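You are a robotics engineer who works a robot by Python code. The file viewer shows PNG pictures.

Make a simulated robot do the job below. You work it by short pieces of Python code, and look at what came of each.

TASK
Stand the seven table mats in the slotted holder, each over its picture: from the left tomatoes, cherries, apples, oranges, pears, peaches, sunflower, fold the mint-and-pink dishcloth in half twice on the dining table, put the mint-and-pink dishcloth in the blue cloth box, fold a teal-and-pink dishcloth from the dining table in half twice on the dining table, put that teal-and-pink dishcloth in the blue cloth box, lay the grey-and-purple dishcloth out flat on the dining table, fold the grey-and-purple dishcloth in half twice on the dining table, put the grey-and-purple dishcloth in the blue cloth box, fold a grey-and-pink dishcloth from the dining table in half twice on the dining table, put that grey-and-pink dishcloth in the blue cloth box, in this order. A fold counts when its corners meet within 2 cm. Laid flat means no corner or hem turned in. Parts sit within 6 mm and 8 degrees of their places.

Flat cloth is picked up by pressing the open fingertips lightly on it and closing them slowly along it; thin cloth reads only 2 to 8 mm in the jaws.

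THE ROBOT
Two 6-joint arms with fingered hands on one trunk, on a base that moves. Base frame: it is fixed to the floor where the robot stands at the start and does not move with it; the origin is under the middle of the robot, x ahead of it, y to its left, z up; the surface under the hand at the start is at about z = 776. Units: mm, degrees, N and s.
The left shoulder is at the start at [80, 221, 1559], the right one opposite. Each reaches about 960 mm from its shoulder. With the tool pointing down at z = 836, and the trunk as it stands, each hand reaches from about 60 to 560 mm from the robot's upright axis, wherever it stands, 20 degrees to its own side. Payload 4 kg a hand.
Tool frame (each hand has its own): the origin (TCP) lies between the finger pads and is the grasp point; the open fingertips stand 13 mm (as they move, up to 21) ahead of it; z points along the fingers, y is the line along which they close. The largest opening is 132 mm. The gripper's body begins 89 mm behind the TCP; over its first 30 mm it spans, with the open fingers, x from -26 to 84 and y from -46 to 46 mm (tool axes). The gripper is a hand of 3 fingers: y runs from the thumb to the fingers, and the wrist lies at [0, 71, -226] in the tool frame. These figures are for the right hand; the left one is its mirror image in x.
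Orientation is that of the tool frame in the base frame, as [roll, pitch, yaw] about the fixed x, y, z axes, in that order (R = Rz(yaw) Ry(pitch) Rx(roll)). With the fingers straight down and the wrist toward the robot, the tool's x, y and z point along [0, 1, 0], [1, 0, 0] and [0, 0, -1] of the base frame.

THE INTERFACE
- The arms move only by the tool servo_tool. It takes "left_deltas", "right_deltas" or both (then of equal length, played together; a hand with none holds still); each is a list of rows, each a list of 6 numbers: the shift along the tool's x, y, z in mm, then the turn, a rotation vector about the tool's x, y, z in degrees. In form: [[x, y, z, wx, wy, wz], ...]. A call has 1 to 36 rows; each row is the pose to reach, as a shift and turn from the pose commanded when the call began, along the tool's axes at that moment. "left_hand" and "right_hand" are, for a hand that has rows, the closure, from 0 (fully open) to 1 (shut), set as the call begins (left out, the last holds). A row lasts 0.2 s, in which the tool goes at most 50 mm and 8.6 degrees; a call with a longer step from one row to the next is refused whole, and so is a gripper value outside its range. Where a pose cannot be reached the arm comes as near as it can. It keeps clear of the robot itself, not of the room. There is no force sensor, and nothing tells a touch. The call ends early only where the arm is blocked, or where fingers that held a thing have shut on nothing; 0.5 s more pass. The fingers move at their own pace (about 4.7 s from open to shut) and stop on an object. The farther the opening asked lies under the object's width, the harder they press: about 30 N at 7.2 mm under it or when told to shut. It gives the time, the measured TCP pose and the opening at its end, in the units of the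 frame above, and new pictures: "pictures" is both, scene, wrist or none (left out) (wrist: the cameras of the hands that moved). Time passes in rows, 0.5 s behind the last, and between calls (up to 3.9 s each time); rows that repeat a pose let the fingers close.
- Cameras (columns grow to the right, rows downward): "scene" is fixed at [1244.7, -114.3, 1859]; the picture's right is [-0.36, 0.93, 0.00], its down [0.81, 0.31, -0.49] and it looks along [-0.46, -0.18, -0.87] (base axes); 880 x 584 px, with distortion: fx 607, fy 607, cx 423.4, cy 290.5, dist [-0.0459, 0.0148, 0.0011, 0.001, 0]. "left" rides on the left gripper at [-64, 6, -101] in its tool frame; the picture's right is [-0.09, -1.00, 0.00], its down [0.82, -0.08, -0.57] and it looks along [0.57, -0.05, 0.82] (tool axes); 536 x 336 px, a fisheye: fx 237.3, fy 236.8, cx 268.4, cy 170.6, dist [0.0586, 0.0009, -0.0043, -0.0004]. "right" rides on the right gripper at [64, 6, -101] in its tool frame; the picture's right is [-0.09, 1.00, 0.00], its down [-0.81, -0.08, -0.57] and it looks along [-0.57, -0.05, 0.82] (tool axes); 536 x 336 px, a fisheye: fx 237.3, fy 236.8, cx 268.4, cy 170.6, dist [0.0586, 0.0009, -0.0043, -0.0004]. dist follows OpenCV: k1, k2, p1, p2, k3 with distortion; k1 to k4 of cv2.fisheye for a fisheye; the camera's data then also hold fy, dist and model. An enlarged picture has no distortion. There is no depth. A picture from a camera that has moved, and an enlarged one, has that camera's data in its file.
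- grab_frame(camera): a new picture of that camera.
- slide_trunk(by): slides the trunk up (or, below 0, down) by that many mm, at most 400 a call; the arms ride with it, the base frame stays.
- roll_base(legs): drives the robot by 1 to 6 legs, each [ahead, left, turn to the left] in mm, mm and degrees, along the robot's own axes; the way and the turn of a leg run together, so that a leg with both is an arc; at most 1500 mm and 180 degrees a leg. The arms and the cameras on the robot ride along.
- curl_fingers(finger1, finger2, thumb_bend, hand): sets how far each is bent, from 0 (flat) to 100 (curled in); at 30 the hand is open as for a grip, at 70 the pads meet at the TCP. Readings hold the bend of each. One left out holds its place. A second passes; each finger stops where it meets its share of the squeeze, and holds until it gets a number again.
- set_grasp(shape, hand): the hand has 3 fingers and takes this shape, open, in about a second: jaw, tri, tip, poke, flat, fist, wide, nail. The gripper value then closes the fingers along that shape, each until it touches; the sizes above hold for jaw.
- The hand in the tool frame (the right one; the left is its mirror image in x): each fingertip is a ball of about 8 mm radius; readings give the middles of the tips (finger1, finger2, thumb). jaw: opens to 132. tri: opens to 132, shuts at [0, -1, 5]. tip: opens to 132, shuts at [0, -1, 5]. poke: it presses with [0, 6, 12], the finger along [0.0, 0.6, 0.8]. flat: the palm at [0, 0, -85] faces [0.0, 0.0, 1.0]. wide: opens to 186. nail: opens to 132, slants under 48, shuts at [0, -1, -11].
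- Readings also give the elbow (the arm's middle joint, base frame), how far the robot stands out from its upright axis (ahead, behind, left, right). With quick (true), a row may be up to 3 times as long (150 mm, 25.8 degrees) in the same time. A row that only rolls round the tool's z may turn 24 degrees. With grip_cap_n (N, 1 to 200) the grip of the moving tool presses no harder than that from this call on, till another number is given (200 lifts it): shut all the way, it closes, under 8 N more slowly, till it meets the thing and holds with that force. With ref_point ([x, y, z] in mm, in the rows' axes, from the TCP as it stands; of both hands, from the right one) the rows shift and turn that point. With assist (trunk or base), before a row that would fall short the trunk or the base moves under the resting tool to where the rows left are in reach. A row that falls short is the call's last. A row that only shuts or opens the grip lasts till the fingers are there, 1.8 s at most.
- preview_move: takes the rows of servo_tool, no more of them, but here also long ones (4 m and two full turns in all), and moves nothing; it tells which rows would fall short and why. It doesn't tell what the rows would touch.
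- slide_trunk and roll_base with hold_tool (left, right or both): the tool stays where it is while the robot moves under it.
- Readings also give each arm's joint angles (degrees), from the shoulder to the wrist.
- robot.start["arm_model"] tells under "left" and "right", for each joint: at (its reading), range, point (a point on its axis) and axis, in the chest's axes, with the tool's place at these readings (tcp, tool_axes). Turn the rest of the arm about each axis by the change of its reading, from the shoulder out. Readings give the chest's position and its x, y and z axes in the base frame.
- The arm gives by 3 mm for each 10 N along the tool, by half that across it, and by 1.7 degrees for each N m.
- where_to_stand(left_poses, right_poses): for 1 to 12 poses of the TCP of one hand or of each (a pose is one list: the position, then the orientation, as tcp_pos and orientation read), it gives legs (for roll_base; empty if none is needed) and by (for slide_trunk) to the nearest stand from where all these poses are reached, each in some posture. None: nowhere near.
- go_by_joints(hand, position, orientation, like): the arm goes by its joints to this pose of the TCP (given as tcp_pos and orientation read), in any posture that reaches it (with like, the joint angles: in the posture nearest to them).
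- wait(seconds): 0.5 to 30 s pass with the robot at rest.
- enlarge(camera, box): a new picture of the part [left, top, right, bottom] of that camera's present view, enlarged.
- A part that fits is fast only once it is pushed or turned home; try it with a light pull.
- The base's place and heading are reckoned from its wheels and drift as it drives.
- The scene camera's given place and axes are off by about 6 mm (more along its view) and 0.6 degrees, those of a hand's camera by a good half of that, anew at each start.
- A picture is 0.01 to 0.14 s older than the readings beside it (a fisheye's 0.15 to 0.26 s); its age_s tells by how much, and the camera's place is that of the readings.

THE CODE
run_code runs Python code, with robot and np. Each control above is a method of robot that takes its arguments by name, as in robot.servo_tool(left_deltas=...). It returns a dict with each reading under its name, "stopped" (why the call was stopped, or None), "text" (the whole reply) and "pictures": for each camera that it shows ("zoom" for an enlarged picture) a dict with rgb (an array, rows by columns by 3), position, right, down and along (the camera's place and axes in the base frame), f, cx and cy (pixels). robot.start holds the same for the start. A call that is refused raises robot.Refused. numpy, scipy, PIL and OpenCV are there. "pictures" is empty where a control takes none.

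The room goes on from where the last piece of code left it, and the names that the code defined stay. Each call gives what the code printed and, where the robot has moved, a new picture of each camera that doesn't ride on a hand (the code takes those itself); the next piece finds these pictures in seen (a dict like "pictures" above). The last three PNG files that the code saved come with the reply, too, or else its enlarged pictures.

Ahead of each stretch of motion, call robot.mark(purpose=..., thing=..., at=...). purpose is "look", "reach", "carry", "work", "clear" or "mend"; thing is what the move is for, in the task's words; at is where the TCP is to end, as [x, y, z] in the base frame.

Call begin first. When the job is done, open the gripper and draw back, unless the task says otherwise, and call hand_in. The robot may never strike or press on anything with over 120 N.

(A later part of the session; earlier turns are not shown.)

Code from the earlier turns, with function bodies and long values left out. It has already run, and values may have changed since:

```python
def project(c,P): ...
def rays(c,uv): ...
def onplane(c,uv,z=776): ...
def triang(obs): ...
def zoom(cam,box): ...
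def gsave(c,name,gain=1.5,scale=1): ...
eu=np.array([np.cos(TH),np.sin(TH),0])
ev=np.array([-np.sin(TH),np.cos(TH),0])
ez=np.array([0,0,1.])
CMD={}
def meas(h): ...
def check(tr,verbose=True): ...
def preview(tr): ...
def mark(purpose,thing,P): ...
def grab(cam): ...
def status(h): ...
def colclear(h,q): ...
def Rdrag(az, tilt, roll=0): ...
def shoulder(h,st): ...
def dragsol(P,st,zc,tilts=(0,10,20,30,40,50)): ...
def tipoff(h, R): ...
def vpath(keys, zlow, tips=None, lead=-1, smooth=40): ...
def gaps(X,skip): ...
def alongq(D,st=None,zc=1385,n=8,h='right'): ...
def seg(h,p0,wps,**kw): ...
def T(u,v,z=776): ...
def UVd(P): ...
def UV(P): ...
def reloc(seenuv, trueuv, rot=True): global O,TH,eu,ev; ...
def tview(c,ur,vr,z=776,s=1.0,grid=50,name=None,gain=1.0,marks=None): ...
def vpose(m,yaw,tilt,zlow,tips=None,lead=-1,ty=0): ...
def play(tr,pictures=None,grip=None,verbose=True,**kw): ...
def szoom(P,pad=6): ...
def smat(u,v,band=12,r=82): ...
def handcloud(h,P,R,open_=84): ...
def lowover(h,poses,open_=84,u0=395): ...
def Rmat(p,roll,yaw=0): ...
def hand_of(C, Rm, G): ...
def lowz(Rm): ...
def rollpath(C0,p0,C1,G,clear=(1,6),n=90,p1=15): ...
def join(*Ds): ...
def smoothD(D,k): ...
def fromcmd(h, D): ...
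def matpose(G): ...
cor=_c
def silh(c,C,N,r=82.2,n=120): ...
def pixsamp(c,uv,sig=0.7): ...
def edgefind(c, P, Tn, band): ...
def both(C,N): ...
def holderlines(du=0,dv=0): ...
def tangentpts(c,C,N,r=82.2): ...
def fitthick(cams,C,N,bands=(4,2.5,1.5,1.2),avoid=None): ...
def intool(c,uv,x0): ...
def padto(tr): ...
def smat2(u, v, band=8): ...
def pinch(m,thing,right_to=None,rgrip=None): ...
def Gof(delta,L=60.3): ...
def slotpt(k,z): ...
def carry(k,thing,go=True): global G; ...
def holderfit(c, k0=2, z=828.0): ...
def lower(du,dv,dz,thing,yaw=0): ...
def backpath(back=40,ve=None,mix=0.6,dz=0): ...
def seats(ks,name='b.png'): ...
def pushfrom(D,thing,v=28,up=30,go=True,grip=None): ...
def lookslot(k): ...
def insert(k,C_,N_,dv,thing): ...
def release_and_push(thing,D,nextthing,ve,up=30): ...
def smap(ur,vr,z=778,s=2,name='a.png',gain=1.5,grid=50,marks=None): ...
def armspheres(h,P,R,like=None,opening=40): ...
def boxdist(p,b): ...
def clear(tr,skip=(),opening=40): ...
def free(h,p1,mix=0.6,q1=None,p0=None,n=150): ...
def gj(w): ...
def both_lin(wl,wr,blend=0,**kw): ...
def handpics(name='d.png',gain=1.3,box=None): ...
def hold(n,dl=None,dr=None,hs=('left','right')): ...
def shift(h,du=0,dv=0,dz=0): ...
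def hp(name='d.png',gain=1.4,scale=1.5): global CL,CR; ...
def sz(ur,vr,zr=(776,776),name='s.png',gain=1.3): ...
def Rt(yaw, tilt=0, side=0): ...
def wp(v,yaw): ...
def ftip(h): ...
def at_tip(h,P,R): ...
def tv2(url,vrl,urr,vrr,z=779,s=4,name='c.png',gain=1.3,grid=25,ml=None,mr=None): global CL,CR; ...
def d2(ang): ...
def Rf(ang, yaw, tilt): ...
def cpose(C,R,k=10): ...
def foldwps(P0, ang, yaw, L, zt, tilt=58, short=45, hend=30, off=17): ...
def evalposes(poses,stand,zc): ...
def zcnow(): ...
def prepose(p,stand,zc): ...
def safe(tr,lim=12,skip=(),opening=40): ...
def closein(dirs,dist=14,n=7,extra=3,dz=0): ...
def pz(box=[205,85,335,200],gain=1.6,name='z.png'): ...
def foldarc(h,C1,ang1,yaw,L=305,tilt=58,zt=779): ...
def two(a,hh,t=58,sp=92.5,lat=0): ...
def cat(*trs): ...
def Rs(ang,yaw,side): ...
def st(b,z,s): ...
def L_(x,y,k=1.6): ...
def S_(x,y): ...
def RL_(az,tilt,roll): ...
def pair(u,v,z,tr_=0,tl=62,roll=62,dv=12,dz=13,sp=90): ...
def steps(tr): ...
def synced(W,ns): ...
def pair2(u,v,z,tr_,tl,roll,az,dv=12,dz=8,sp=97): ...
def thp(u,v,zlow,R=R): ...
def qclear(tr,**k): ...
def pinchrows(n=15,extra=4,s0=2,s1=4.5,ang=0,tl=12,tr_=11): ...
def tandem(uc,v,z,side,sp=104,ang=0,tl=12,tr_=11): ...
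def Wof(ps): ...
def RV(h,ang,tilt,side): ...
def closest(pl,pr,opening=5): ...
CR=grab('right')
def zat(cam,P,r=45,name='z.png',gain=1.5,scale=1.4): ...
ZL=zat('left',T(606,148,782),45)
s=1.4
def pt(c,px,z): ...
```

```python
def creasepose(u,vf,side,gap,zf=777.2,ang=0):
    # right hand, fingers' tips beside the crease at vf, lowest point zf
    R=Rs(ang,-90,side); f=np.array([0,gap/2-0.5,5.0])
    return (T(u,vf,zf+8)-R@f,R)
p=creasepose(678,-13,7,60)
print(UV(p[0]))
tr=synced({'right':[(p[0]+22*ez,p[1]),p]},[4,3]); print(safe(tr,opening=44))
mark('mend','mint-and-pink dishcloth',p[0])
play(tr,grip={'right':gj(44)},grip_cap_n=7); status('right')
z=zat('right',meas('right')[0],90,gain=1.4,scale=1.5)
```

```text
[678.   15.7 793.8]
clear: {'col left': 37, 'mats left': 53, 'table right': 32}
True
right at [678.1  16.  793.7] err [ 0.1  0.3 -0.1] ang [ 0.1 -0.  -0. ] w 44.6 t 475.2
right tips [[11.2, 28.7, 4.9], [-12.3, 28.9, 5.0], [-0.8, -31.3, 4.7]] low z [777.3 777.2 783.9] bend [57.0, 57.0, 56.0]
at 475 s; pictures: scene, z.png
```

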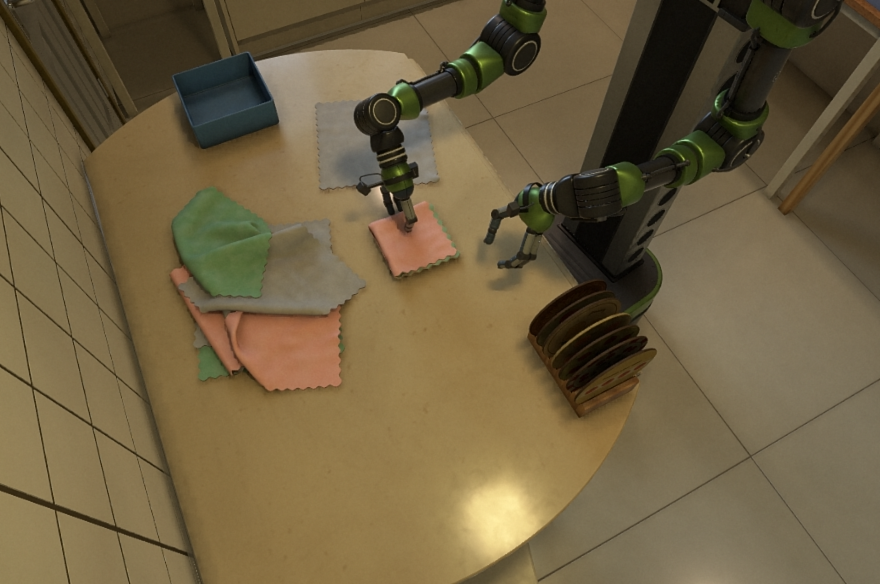

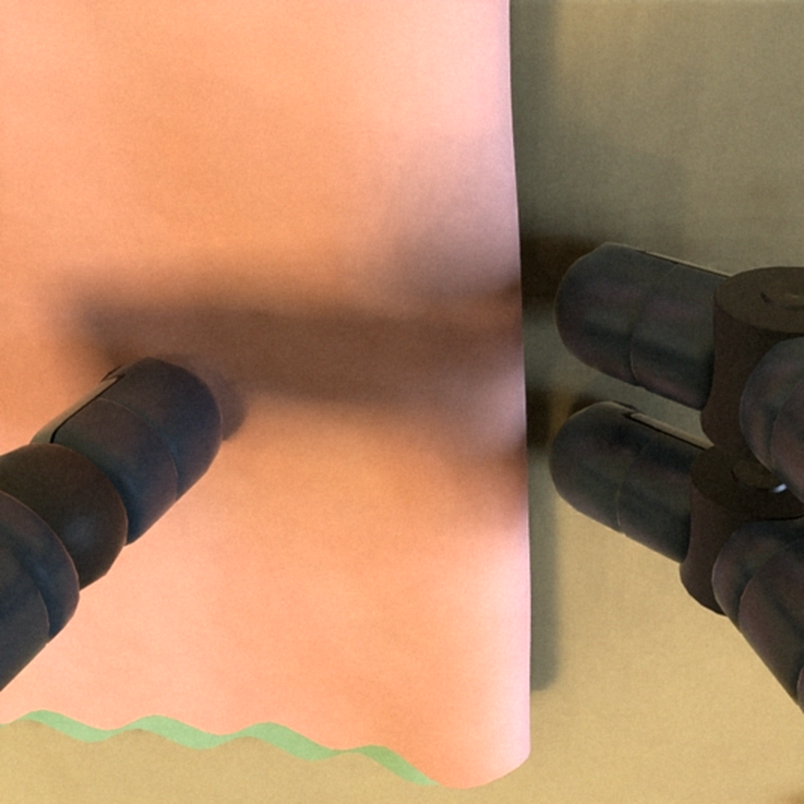

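```python
rows=[]
for i in range(14):
    g=max(24,60-2.7*(i+1)); sd=np.degrees(np.arcsin(6.4/g))
    R=Rs(0,-90,sd); f=np.array([0,g/2-1,5.0]); P=CMD['right'][0].copy(); P[2]=777.2+8-(R@f)[2]
    rows.append((P,R))
print([round(r[0][2],1) for r in rows])
mark('mend','mint-and-pink dishcloth',rows[-1][0])
play({'right':rows},grip={'right':1},grip_cap_n=7); status('right')
```

```text
[np.float64(793.3), np.float64(793.2), np.float64(793.2), np.float64(793.2), np.float64(793.2), np.float64(793.2), np.float64(793.2), np.float64(793.2), np.float64(793.1), np.float64(793.1), np.float64(793.1), np.float64(793.0), np.float64(793.0), np.float64(793.0)]
right at [678.5  15.5 793. ] err [ 0.5 -0.1  0. ] ang [-0.3  0.   0.1] w 6.7 t 478.4
right tips [[12.1, 4.2, 4.5], [-12.2, 4.2, 4.8], [0.7, -19.8, 4.3]] low z [779.6 779.3 785. ] bend [72.0, 71.0, 64.0]
at 478 s; pictures: scene
```

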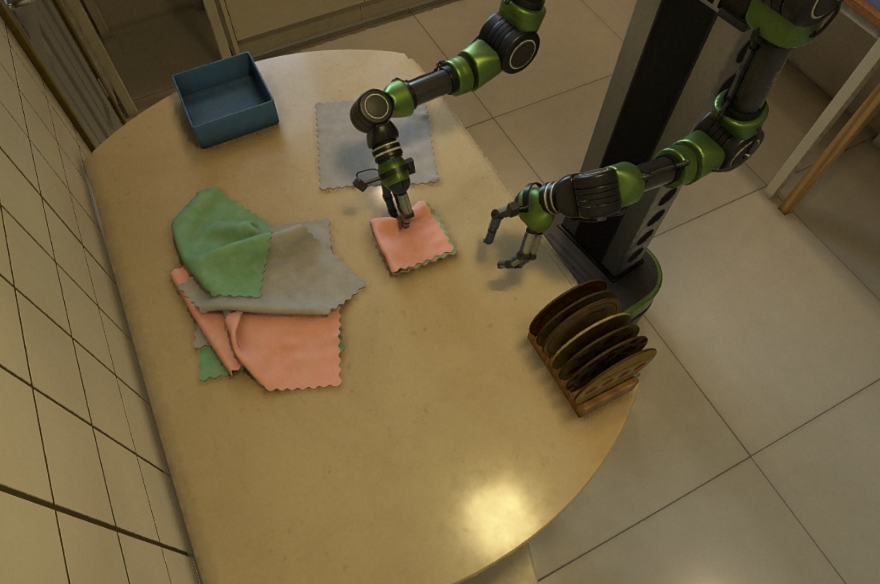

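```python
z=zat('right',meas('right')[0],90,gain=1.4,scale=1.5)
sz((590,770),(-20,160),(776,810),name='s.png')
Z1=zat('left',T(606,70,784),80,name='z2.png',scale=1.6,gain=1.5)
```

```text
at 478 s; pictures: z.png, s.png, z2.png
```

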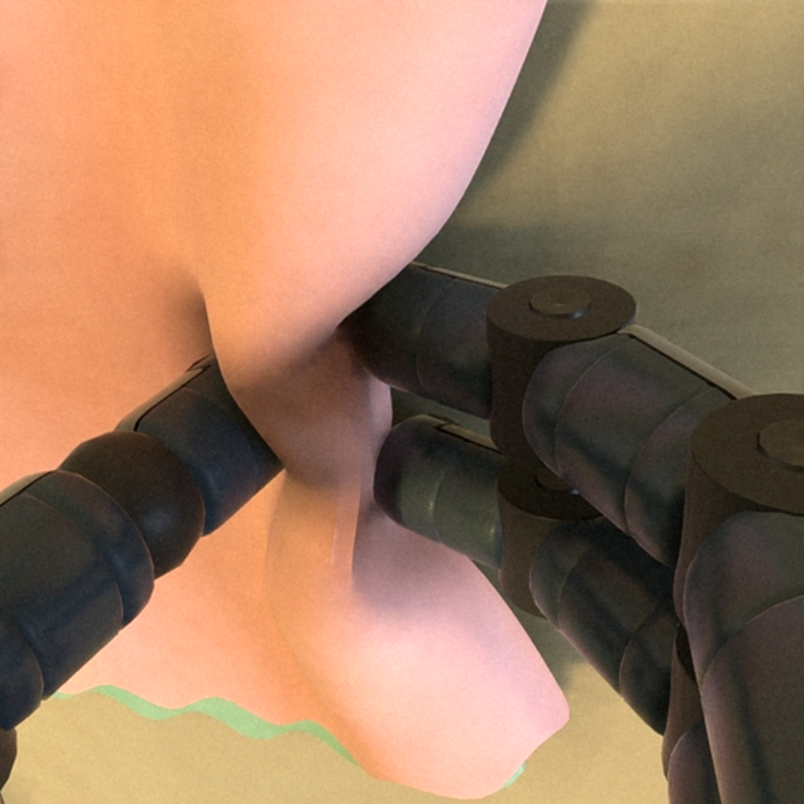

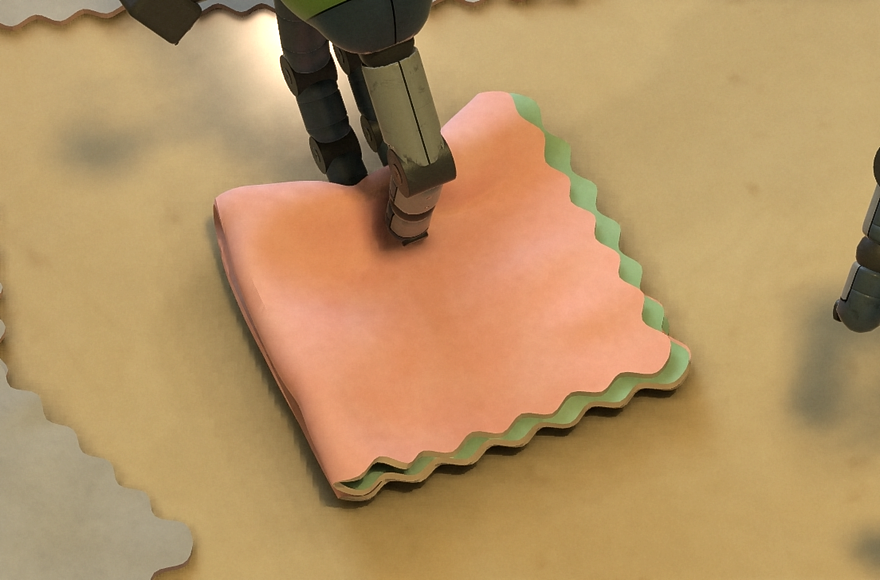

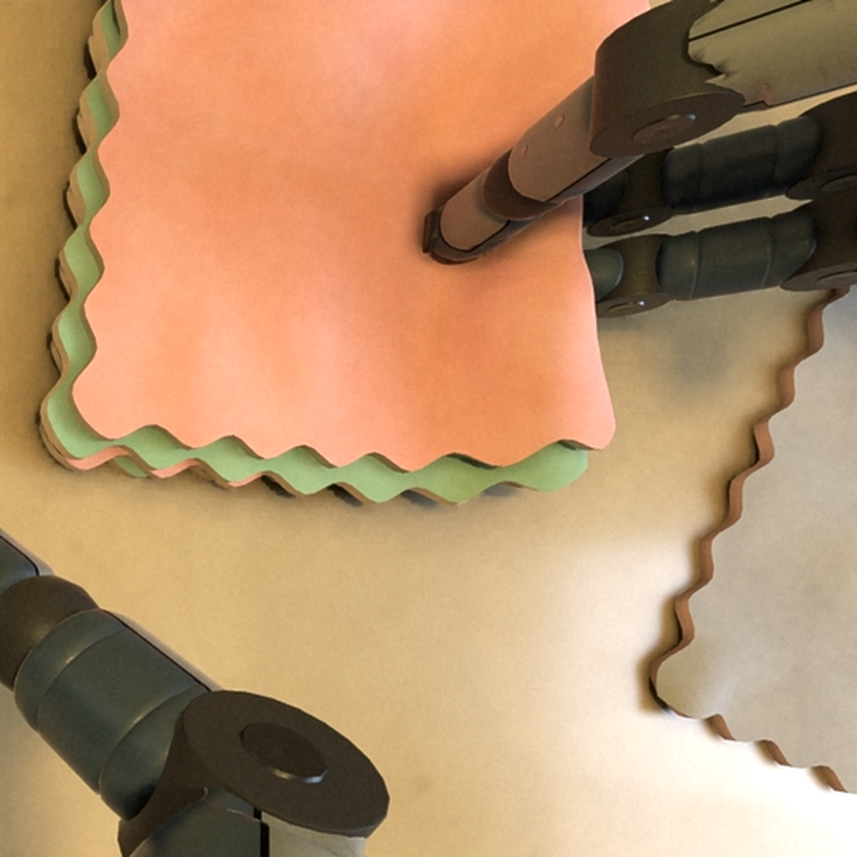

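```python
PR,RRq=CMD['right']
W={'right':[(PR+12*ez+2*ev,RRq),(T(678,85,885),Rs(0,-90,8)),(T(678,130,950),Rs(0,-90,0))],
   'left':[(T(565,218,865),Rt(90,39,0)),(T(562,170,858),Rt(90,52,0)),(T(560,135,852),Rt(90,62,0))]}
tr=synced(W,[2,5,5]); print(safe(tr,opening={'left':46,'right':10})); check(tr); preview(tr)
```

```text
clear: {'col left': 36, 'mats left': 53, 'table right': 27}
True
right 12 rows; q end [-18.3  24.6  93.6  35.6 -96.3 127.2] min [-18.3  12.3  80.6  35.6 -96.3  96.1] max [  1.3  24.6  93.7  55.3 -86.1 127.2] maxstep 5.1 elbow/wrist end [ 391.8  -81.4 1046.2  678.    59.  1175.4] low z [1012.8  993.1]
left 12 rows; q end [-26.1 -25.6 112.2  52.7 -30.4  50.7] min [-26.1 -25.6 112.2  44.5 -76.1  50.7] max [ -3.1 -16.4 120.5  52.7 -30.4  71.5] maxstep 6.4 elbow/wrist end [  38.8  312.2 1015.7  360.9  206.1  957.8] low z [999.9 957.8]
every row is in reach
left fingertips at the last pose, as now bent (base frame): [[529.0, -262.0, 860.0], [520.0, -254.0, 839.0], [481.0, -304.0, 850.0]]
right fingertips at the last pose, as now bent (base frame): [[590.0, -372.0, 944.0], [573.0, -355.0, 944.0], [598.0, -346.0, 945.0]]
at 478 s; pictures: scene
```

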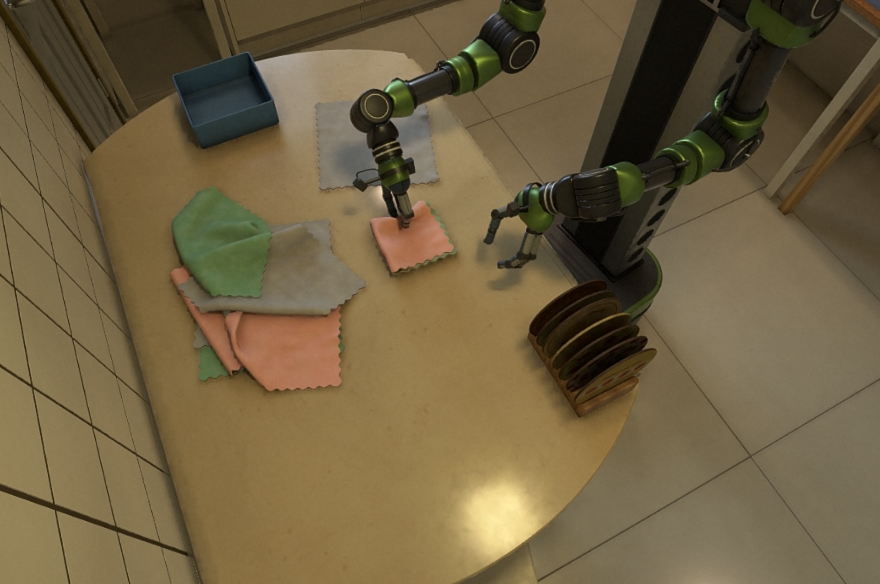

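```python
mark('mend','mint-and-pink dishcloth',W['right'][-1][0])
play(tr,grip={'right':1},grip_cap_n=12); status('right')
```

```text
right at [678.  130.6 948.7] err [-0.   0.6 -1.3] ang [ 0.1 -0.1  0.2] w 5.5 t 481.3
left at [560.7 135.  851.9] err [ 0.7  0.  -0.1] ang [-0.1 -0.1 -0.1] w 47.0 t 481.3
right tips [[12.1, 4.2, 5.7], [-12.1, 4.9, 5.2], [-0.1, -17.8, 4.3]] low z [935.  935.5 935.4] bend [71.0, 71.0, 64.0]
at 481 s; pictures: scene
```

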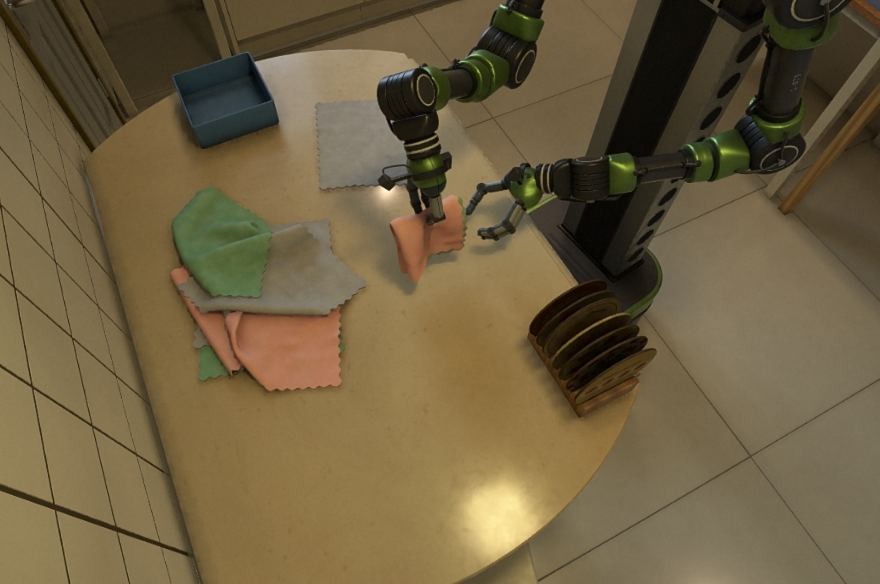

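```python
c=sz((590,770),(60,200),(800,950),name='s.png')
hp()
Z1=zat('left',T(610,130,850),90,name='z2.png',scale=1.6,gain=1.5)
```

```text
at 483 s; pictures: s.png, d.png, z2.png
```

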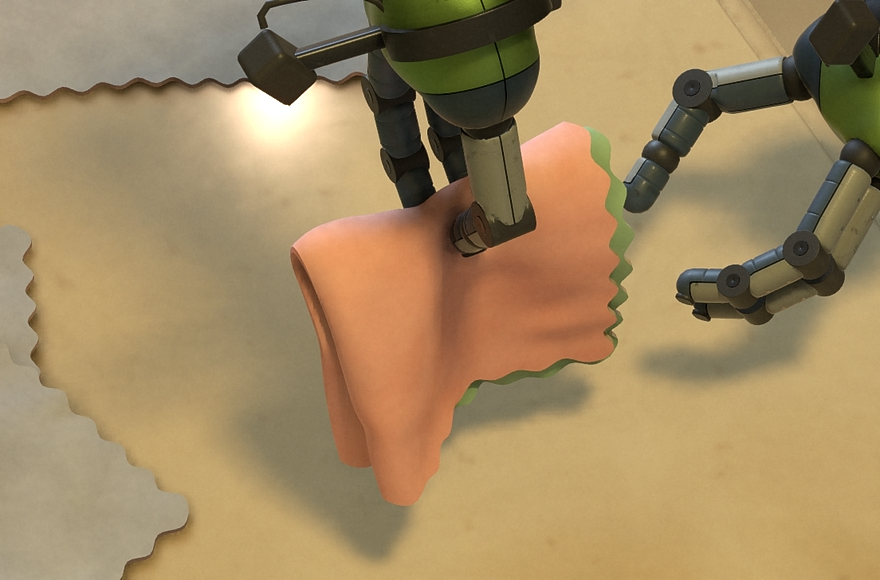

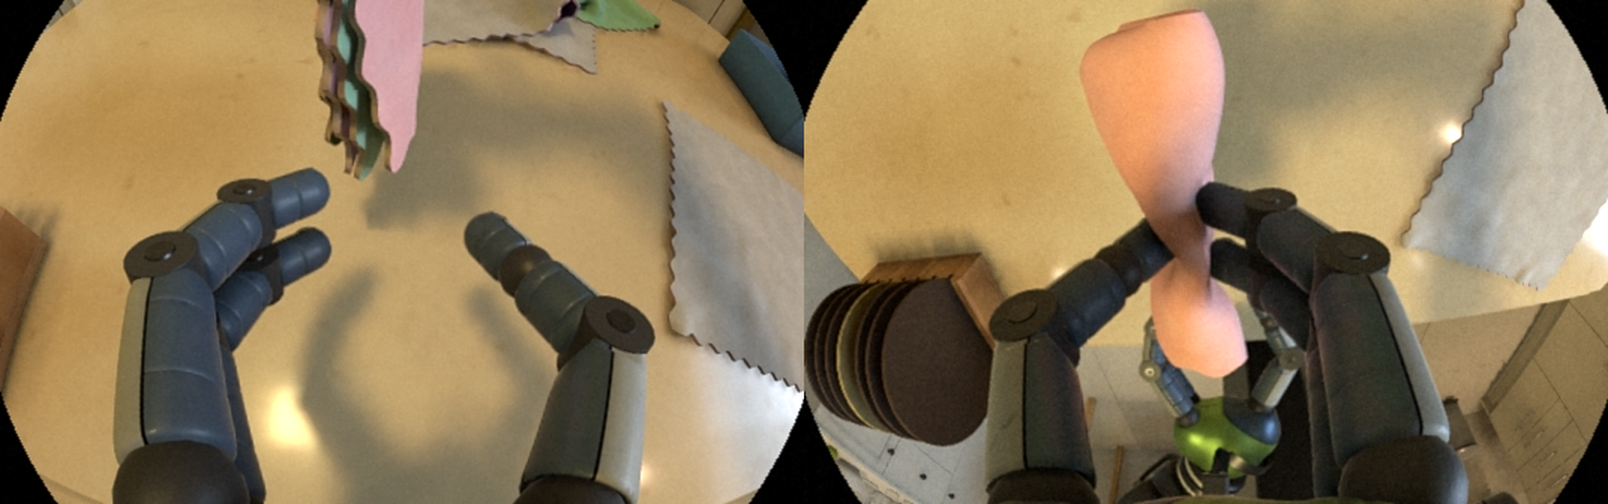

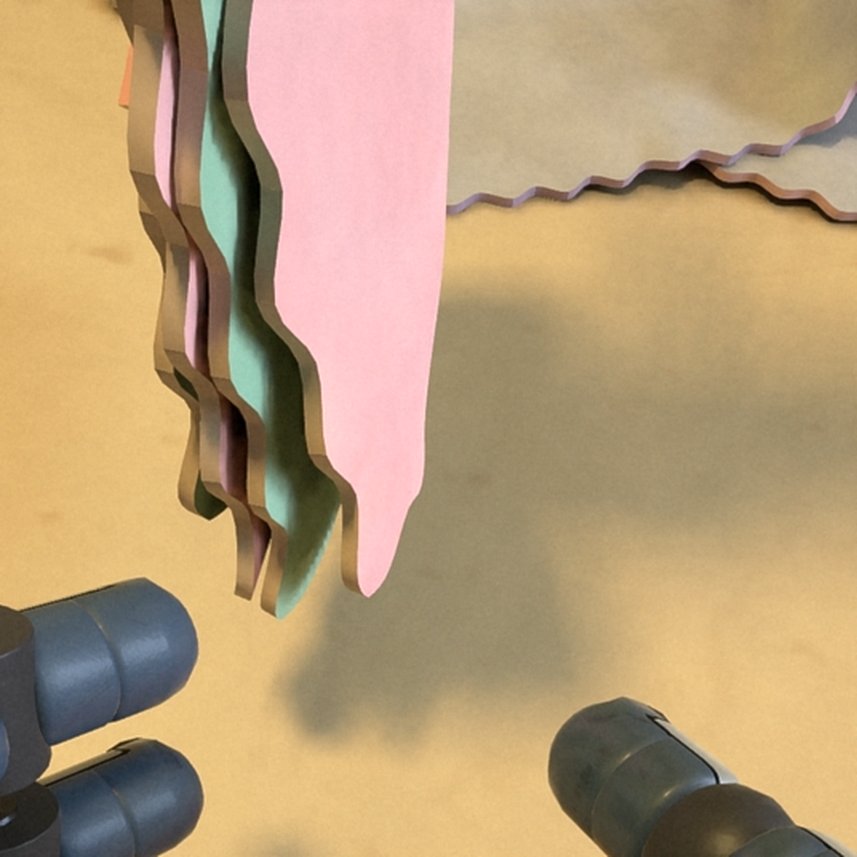

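```python
P,res=triang([(c,(603,360)),(Z1,(200/1.6,512/1.6))]); print(UV(P),res)
for px in ((245,598),(275,615),(365,595),(215,400),(320,440)):
    d=rays(Z1,np.array(px)/1.6)[0]; p=np.array(Z1['position'])
    print(px,[UV(p+d*((u-UV(p)[0])/(d@eu))).round().tolist() for u in (605,615,625)])
P,res=triang([(c,(400,503)),(CR,((1085-804)/1.5,60/1.5))]); print(UV(P),res)
```

```text
[616.2 168.  834.1] [np.float64(2.187353139153887), np.float64(2.187353139153906)]
(245, 598) [[605.0, 157.0, 828.0], [615.0, 159.0, 816.0], [625.0, 161.0, 804.0]]
(275, 615) [[605.0, 152.0, 824.0], [615.0, 154.0, 812.0], [625.0, 155.0, 799.0]]
(365, 595) [[605.0, 137.0, 832.0], [615.0, 137.0, 820.0], [625.0, 137.0, 808.0]]
(215, 400) [[605.0, 159.0, 868.0], [615.0, 161.0, 860.0], [625.0, 163.0, 851.0]]
(320, 440) [[605.0, 145.0, 863.0], [615.0, 146.0, 855.0], [625.0, 146.0, 846.0]]
[736.3 199.  836.9] [np.float64(1.8406039915573786), np.float64(1.8406039915573498)]
at 483 s; pictures: none, as the robot has not moved
```

```python
RLg=RL_(0,62,0)
W={'left':[(T(580,152,856),RLg),(T(630,152,856),RLg)]}
tr=synced(W,[3,4]); print(safe(tr,opening={'left':58,'right':10}))
mark('mend','mint-and-pink dishcloth',W['left'][-1][0])
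play(tr,grip={'left':gj(58)})
hp()
c=sz((590,770),(60,200),(800,950),name='s.png')
```

```text
clear: {'col left': 55}
True
left at [630.5 151.2 855.7] err [ 0.5 -0.8 -0.3] ang [-0.1 -0.  -0.1] w 57.8 t 484.9
at 485 s; pictures: scene, d.png, s.png
```

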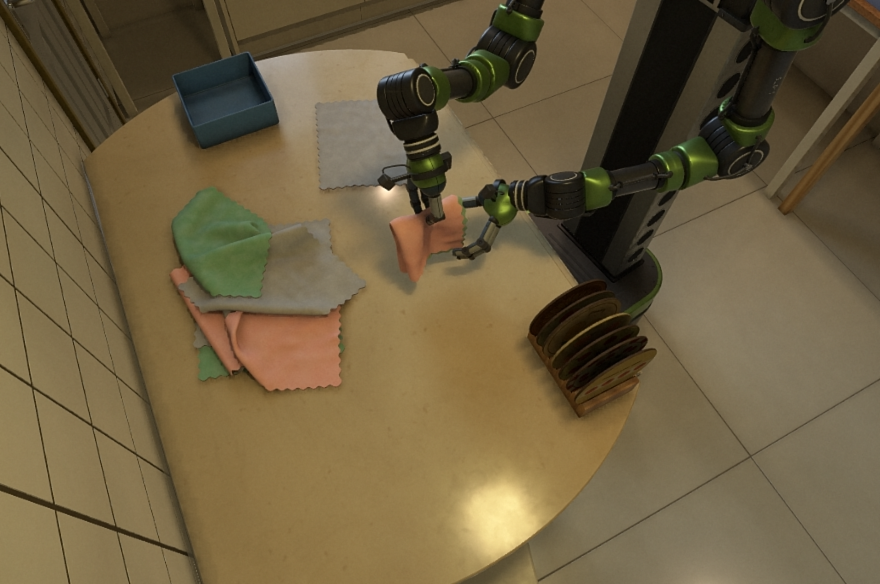

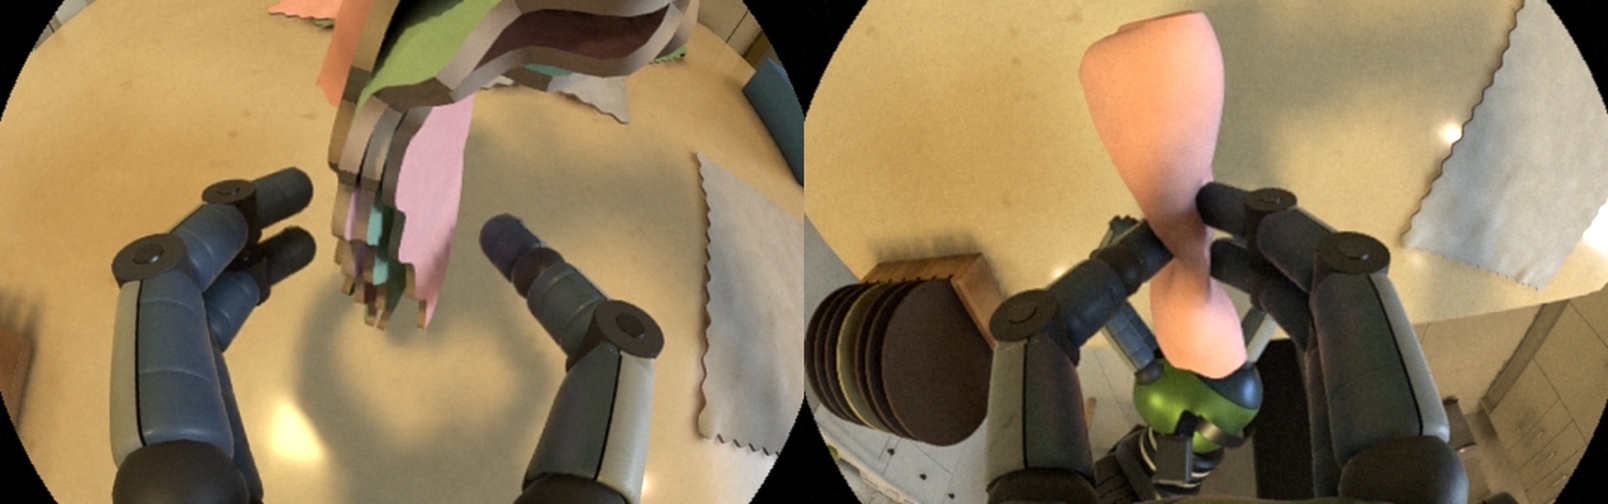

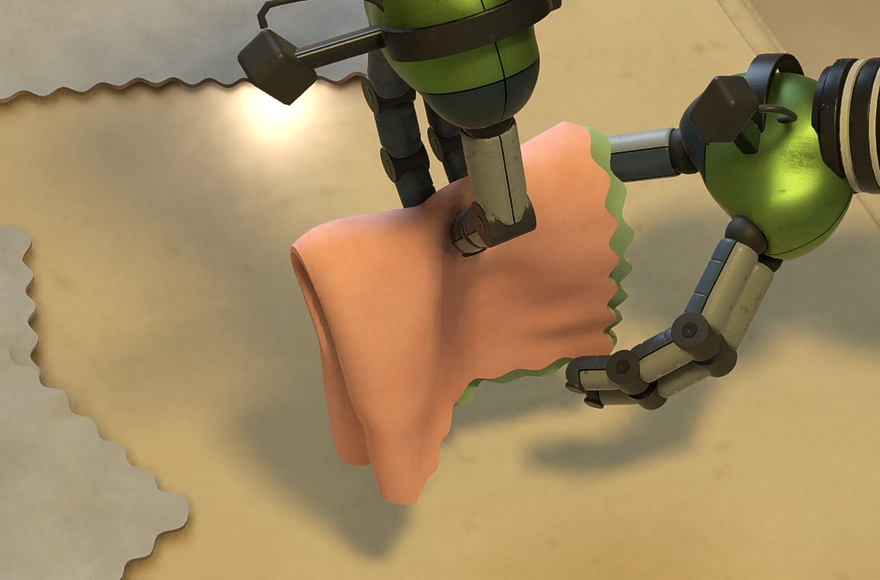

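```python
play({'left':[CMD['left']]*2},grip={'left':1},grip_cap_n=10); status('left')
```

```text
left at [630.6 151.4 855.8] err [ 0.6 -0.6 -0.2] ang [-0.1 -0.1 -0.1] w 0.0 t 488.5
left tips [[-12.2, 8.9, 4.6], [11.4, 8.6, 5.5], [-0.5, -10.8, 5.0]] low z [856.4 835.1 844.9] bend [70.0, 70.0, 70.0]
at 489 s; pictures: scene
```

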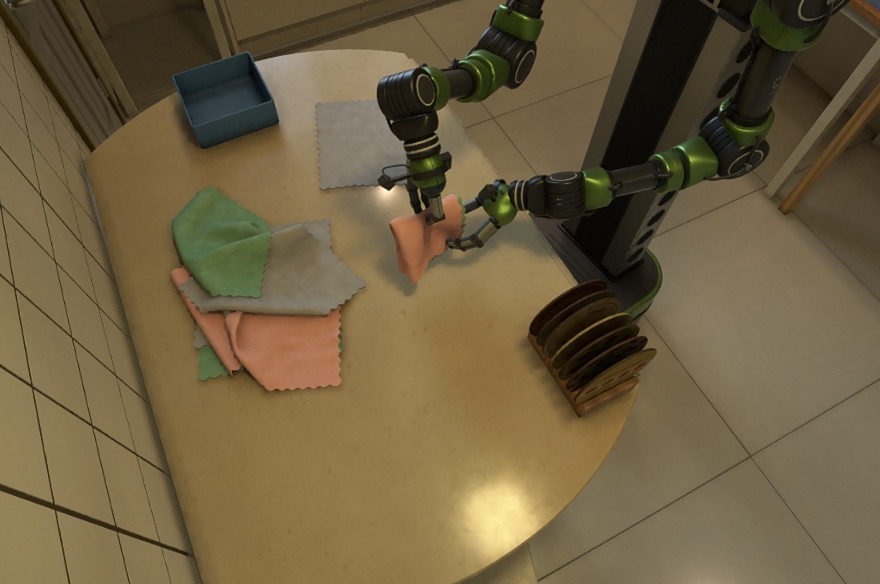

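```python
status('left')
hp()
Z1=zat('left',T(615,150,835),70,name='z2.png',scale=1.6,gain=1.5)
def laypair(s,zl,roll,side,rho,vl=152):
    L=T(630,vl,zl); g=L+4*eu-2*ez; ph=np.radians(s)
    G=g+44*eu-rho*np.sin(ph)*ev+rho*np.cos(ph)*ez
    R=Rs(0,-90,side); return (L,RL_(0,62,roll)),(G-R@np.array([0,-6.5,5]),R)
print(UV(laypair(10,856,0,0,91)[1][0]),UV(CMD['right'][0]))
ps=[laypair(30,842,18,10,88),laypair(55,824,40,20,86),laypair(80,812,58,22,84),laypair(100,808,64,20,82)]
for p in ps: print(UV(p[0][0]),UV(p[1][0]))
tr=synced(Wof(ps),[4,4,3,3]); print(safe(tr,opening=6)); check(tr); preview(tr)
```

```text
left tips [[-12.2, 8.9, 4.6], [11.4, 8.6, 5.5], [-0.5, -10.8, 5.0]] low z [856.4 835.1 844.9] bend [70.0, 70.0, 70.0]
[678.  129.7 948.6] [678. 130. 950.]
[630. 152. 842.] [678.  100.7 920. ]
[630. 152. 824.] [678.   73.7 873.8]
[630. 152. 812.] [678.   61.4 826.8]
[630. 152. 808.] [678.   63.4 794.2]
clear: {'col left': 55, 'table left': 5, 'table right': 23, 'arms': 57}
False
left 14 rows; q end [-24.4 -10.4 102.5   9.9 -64.2  31.3] min [-24.4 -16.  102.5   9.9 -64.2  31.3] max [-18.2 -10.4 106.   53.9 -39.5  47.2] maxstep 5.5 elbow/wrist end [131.8 281.2 994.7 460.7 183.4 969.9] low z [994.7 962.4]
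right 14 rows; q end [ -2.6  13.2  77.7  59.7 -81.2  95.9] min [-17.6  12.7  77.7  36.7 -96.   95.9] max [ -1.7  23.9  95.2  61.3 -81.2 126.7] maxstep 4.0 elbow/wrist end [ 341.2 -142.7 1014.6  678.   -80.5  982. ] low z [1013.6  982. ]
every row is in reach
left fingertips at the last pose, as now bent (base frame): [[567.0, -325.0, 818.0], [578.0, -306.0, 807.0], [560.0, -316.0, 797.0]]
right fingertips at the last pose, as now bent (base frame): [[547.0, -419.0, 787.0], [529.0, -404.0, 787.0], [552.0, -396.0, 796.0]]
at 489 s; pictures: scene, d.png, z2.png
```

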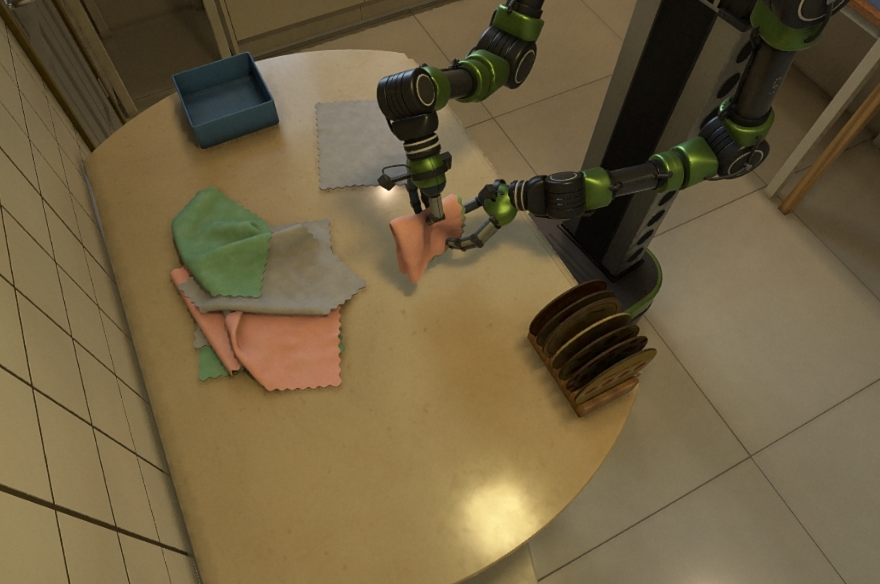

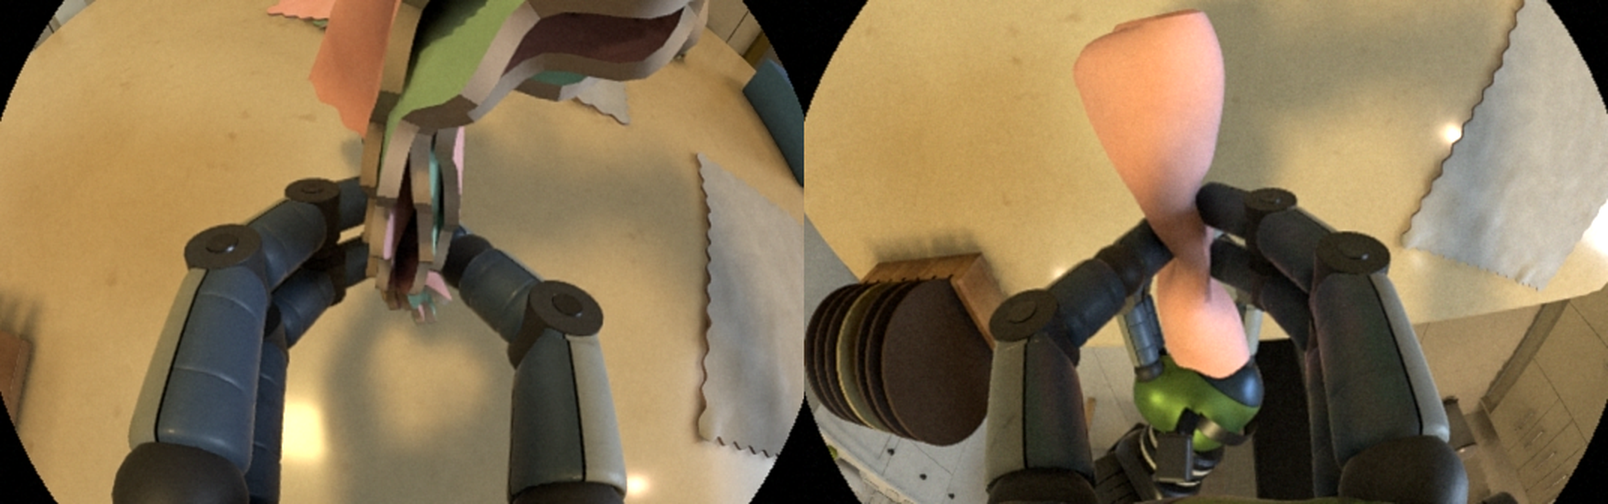

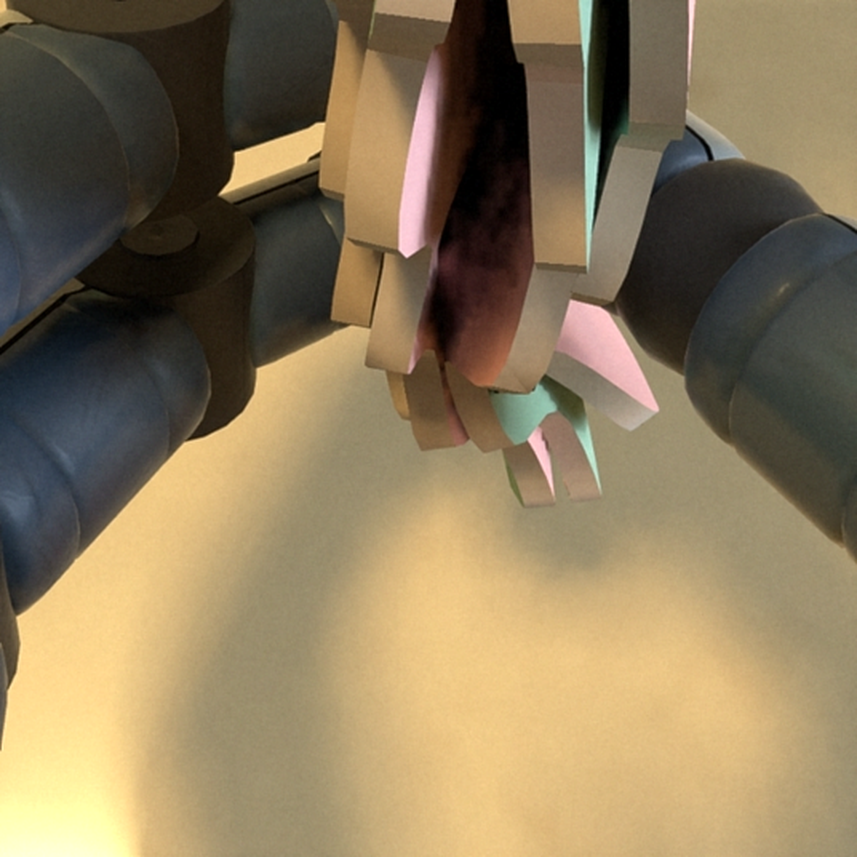

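```python
ps=[laypair(30,842,18,10,88),laypair(55,824,40,20,86),laypair(80,812,58,22,84),laypair(98,807,64,20,83)]
tr=synced(Wof(ps),[4,4,3,3])
mark('mend','mint-and-pink dishcloth',ps[-1][1][0])
play(tr); status('left'); status('right')
```

```text
left at [630.5 151.5 806.9] err [ 0.5 -0.5 -0.1] ang [ 0.   0.1 -0.1] w 0.0 t 491.7
right at [678.7  62.1 795.9] err [ 0.7  0.1 -0. ] ang [ 0.   0.1 -0. ] w 5.8 t 491.7
left tips [[-12.2, 8.9, 4.6], [12.0, 7.0, 5.7], [-0.4, -10.3, 4.8]] low z [808.5 797.1 787.6] bend [70.0, 70.0, 70.0]
right tips [[12.0, 2.7, 4.8], [-12.3, 4.6, 5.1], [0.2, -19.4, 4.1]] low z [782.5 781.5 789.7] bend [72.0, 71.0, 64.0]
at 492 s; pictures: scene
```

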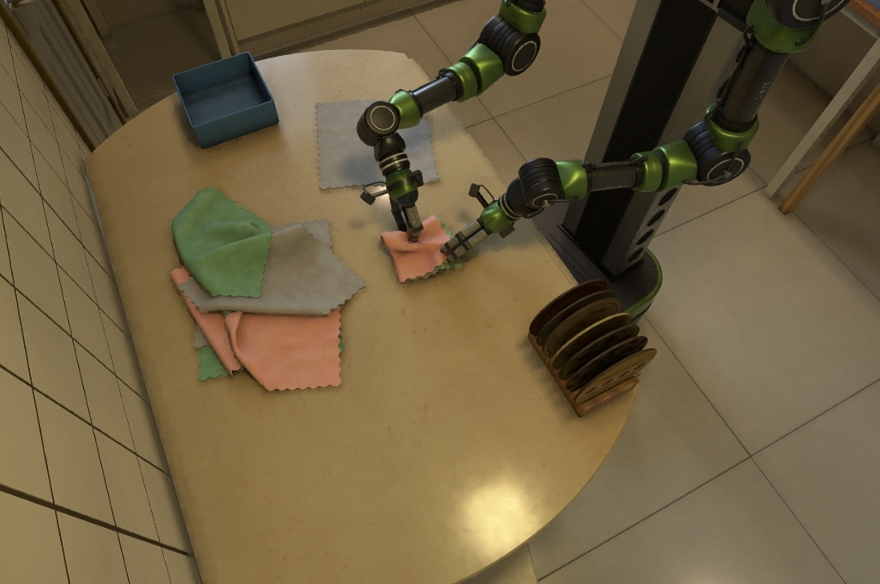

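```python
c=sz((590,770),(20,200),(776,820),name='s.png')
hp()
```

```text
at 492 s; pictures: s.png, d.png
```

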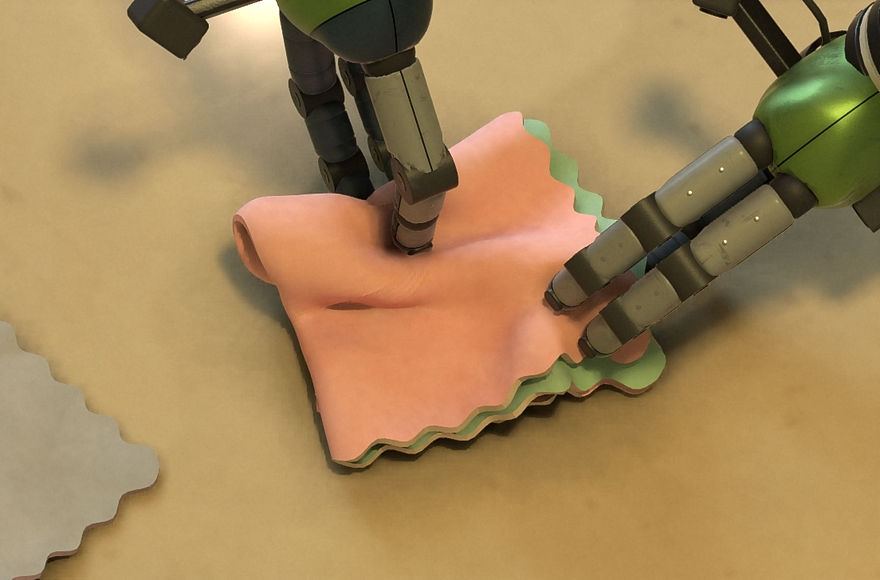

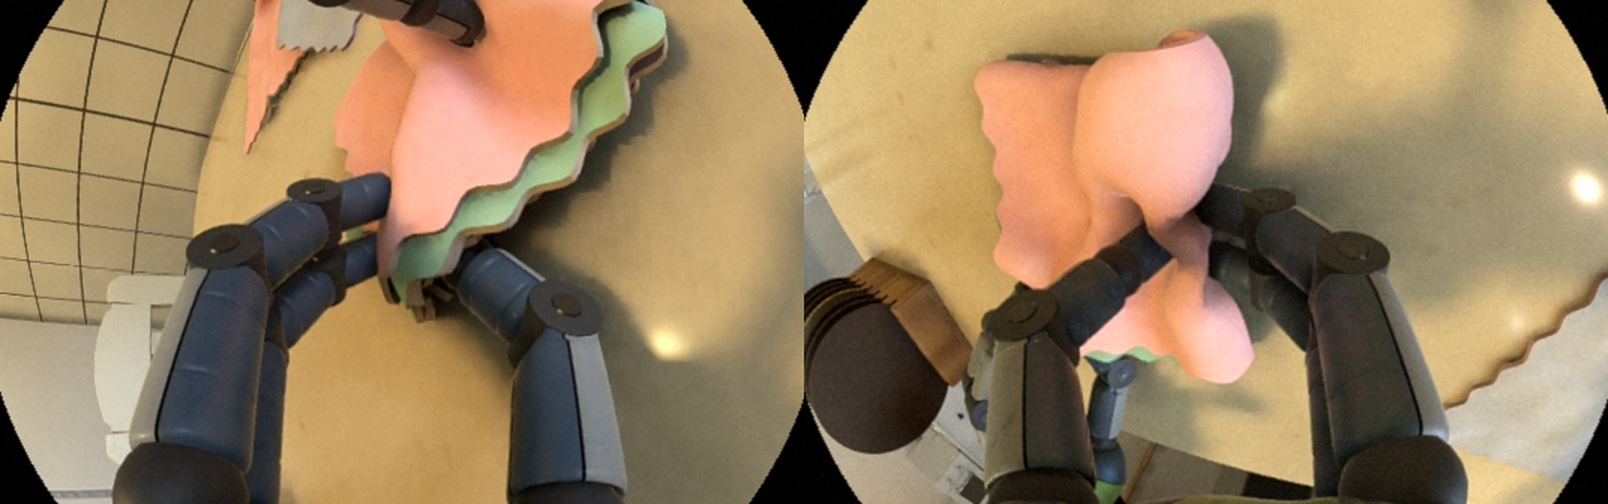

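```python
R=Rs(0,-90,38); G=T(678,62,798); p=(G-R@np.array([0,-7.5,5]),R); print(UV(p[0]))
tr=synced({'right':[p]},[3]); print(safe(tr,opening=10))
mark('mend','mint-and-pink dishcloth',p[0])
play(tr); status('right')
PL,RLq=CMD['left']; PR,RRq=CMD['right']; zt=RRq[:,2]
W={'left':[(PL-3*eu+1*ez,RLq),(PL-45*eu+25*ev+2*ez,RLq),(T(568,205,845),RL_(0,52,40)),(T(565,225,865),Rt(90,36,0))],
   'right':[(PR-5*zt+6*ez,RRq),(PR-35*zt+14*ez,RRq),(T(678,35,850),Rs(0,-90,20)),(T(678,40,850),Rs(0,-90,7))]}
tr=synced(W,[4,4,4,5]); print(safe(tr,opening={'left':24,'right':40})); check(tr)
```

```text
[678.   53.  797.3]
clear: {'table left': 4, 'table right': 9}
False
right at [678.8  53.2 797.3] err [ 0.8  0.2 -0. ] ang [ 0.1  0.2 -0. ] w 6.0 t 493.3
right tips [[12.0, 2.7, 4.8], [-12.3, 4.6, 5.1], [0.2, -19.4, 4.1]] low z [783.9 782.4 797. ] bend [72.0, 72.0, 64.0]
clear: {'col left': 36, 'mats left': 53, 'table left': 5, 'table right': 5}
False
left 20 rows; q end [ -2.9 -16.2 120.4  44.4 -76.8  71.9] min [-24.4 -19.4 102.3   9.9 -78.7  27.8] max [ -2.9 -10.4 120.5  44.4 -63.7  71.9] maxstep 6.3 elbow/wrist end [  92.9  266.3  999.7  432.4  295.5 1047.4] low z [994.8 969. ]
right 20 rows; q end [ -5.4  14.3  90.1  45.6 -90.2 109.3] min [ -5.4  11.8  68.8  45.6 -90.2  82.8] max [  7.5  14.3  90.1  78.7 -85.5 109.3] maxstep 5.5 elbow/wrist end [ 346.4 -135.9 1016.9  678.   -58.  1065.2] low z [1011.7  931.6]
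at 493 s; pictures: scene
```

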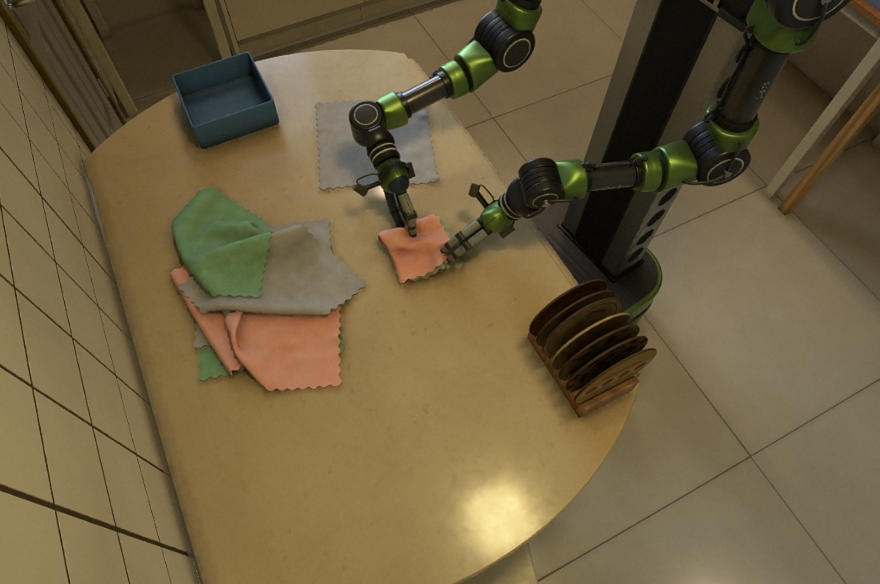

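```python
mark('clear','mint-and-pink dishcloth',W['right'][-1][0])
play(tr,grip={'left':gj(25),'right':gj(44)},grip_cap_n=7)
```

```text
left at [565.9 224.6 864.8] err [ 0.9 -0.4 -0.2] ang [-0.1 -0.  -0.2] w 26.9 t 498.4
right at [678.6  40.2 849.1] err [ 0.6  0.2 -0.9] ang [-0.1  0.   0.1] w 44.4 t 498.4
at 498 s; pictures: scene
```

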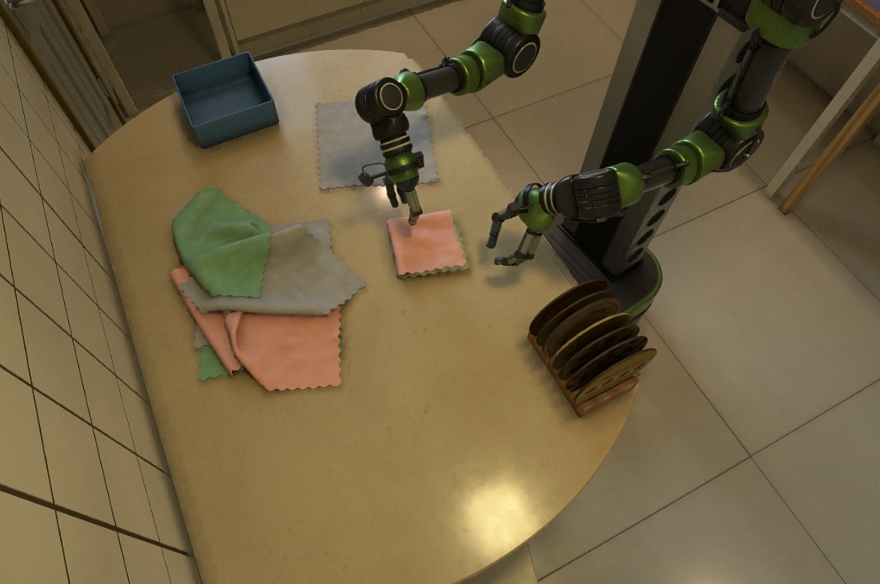

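```python
smap((560,800),(-60,240),z=784,s=3,name='a.png',gain=1.3,grid=25)
ZL=zat('left',T(606,170,782),60)
tview(ZL,(580,640),(130,210),z=781,s=12,name='b.png',gain=1.6,grid=5);
```

```text
at 498 s; pictures: a.png, z.png, b.png
```

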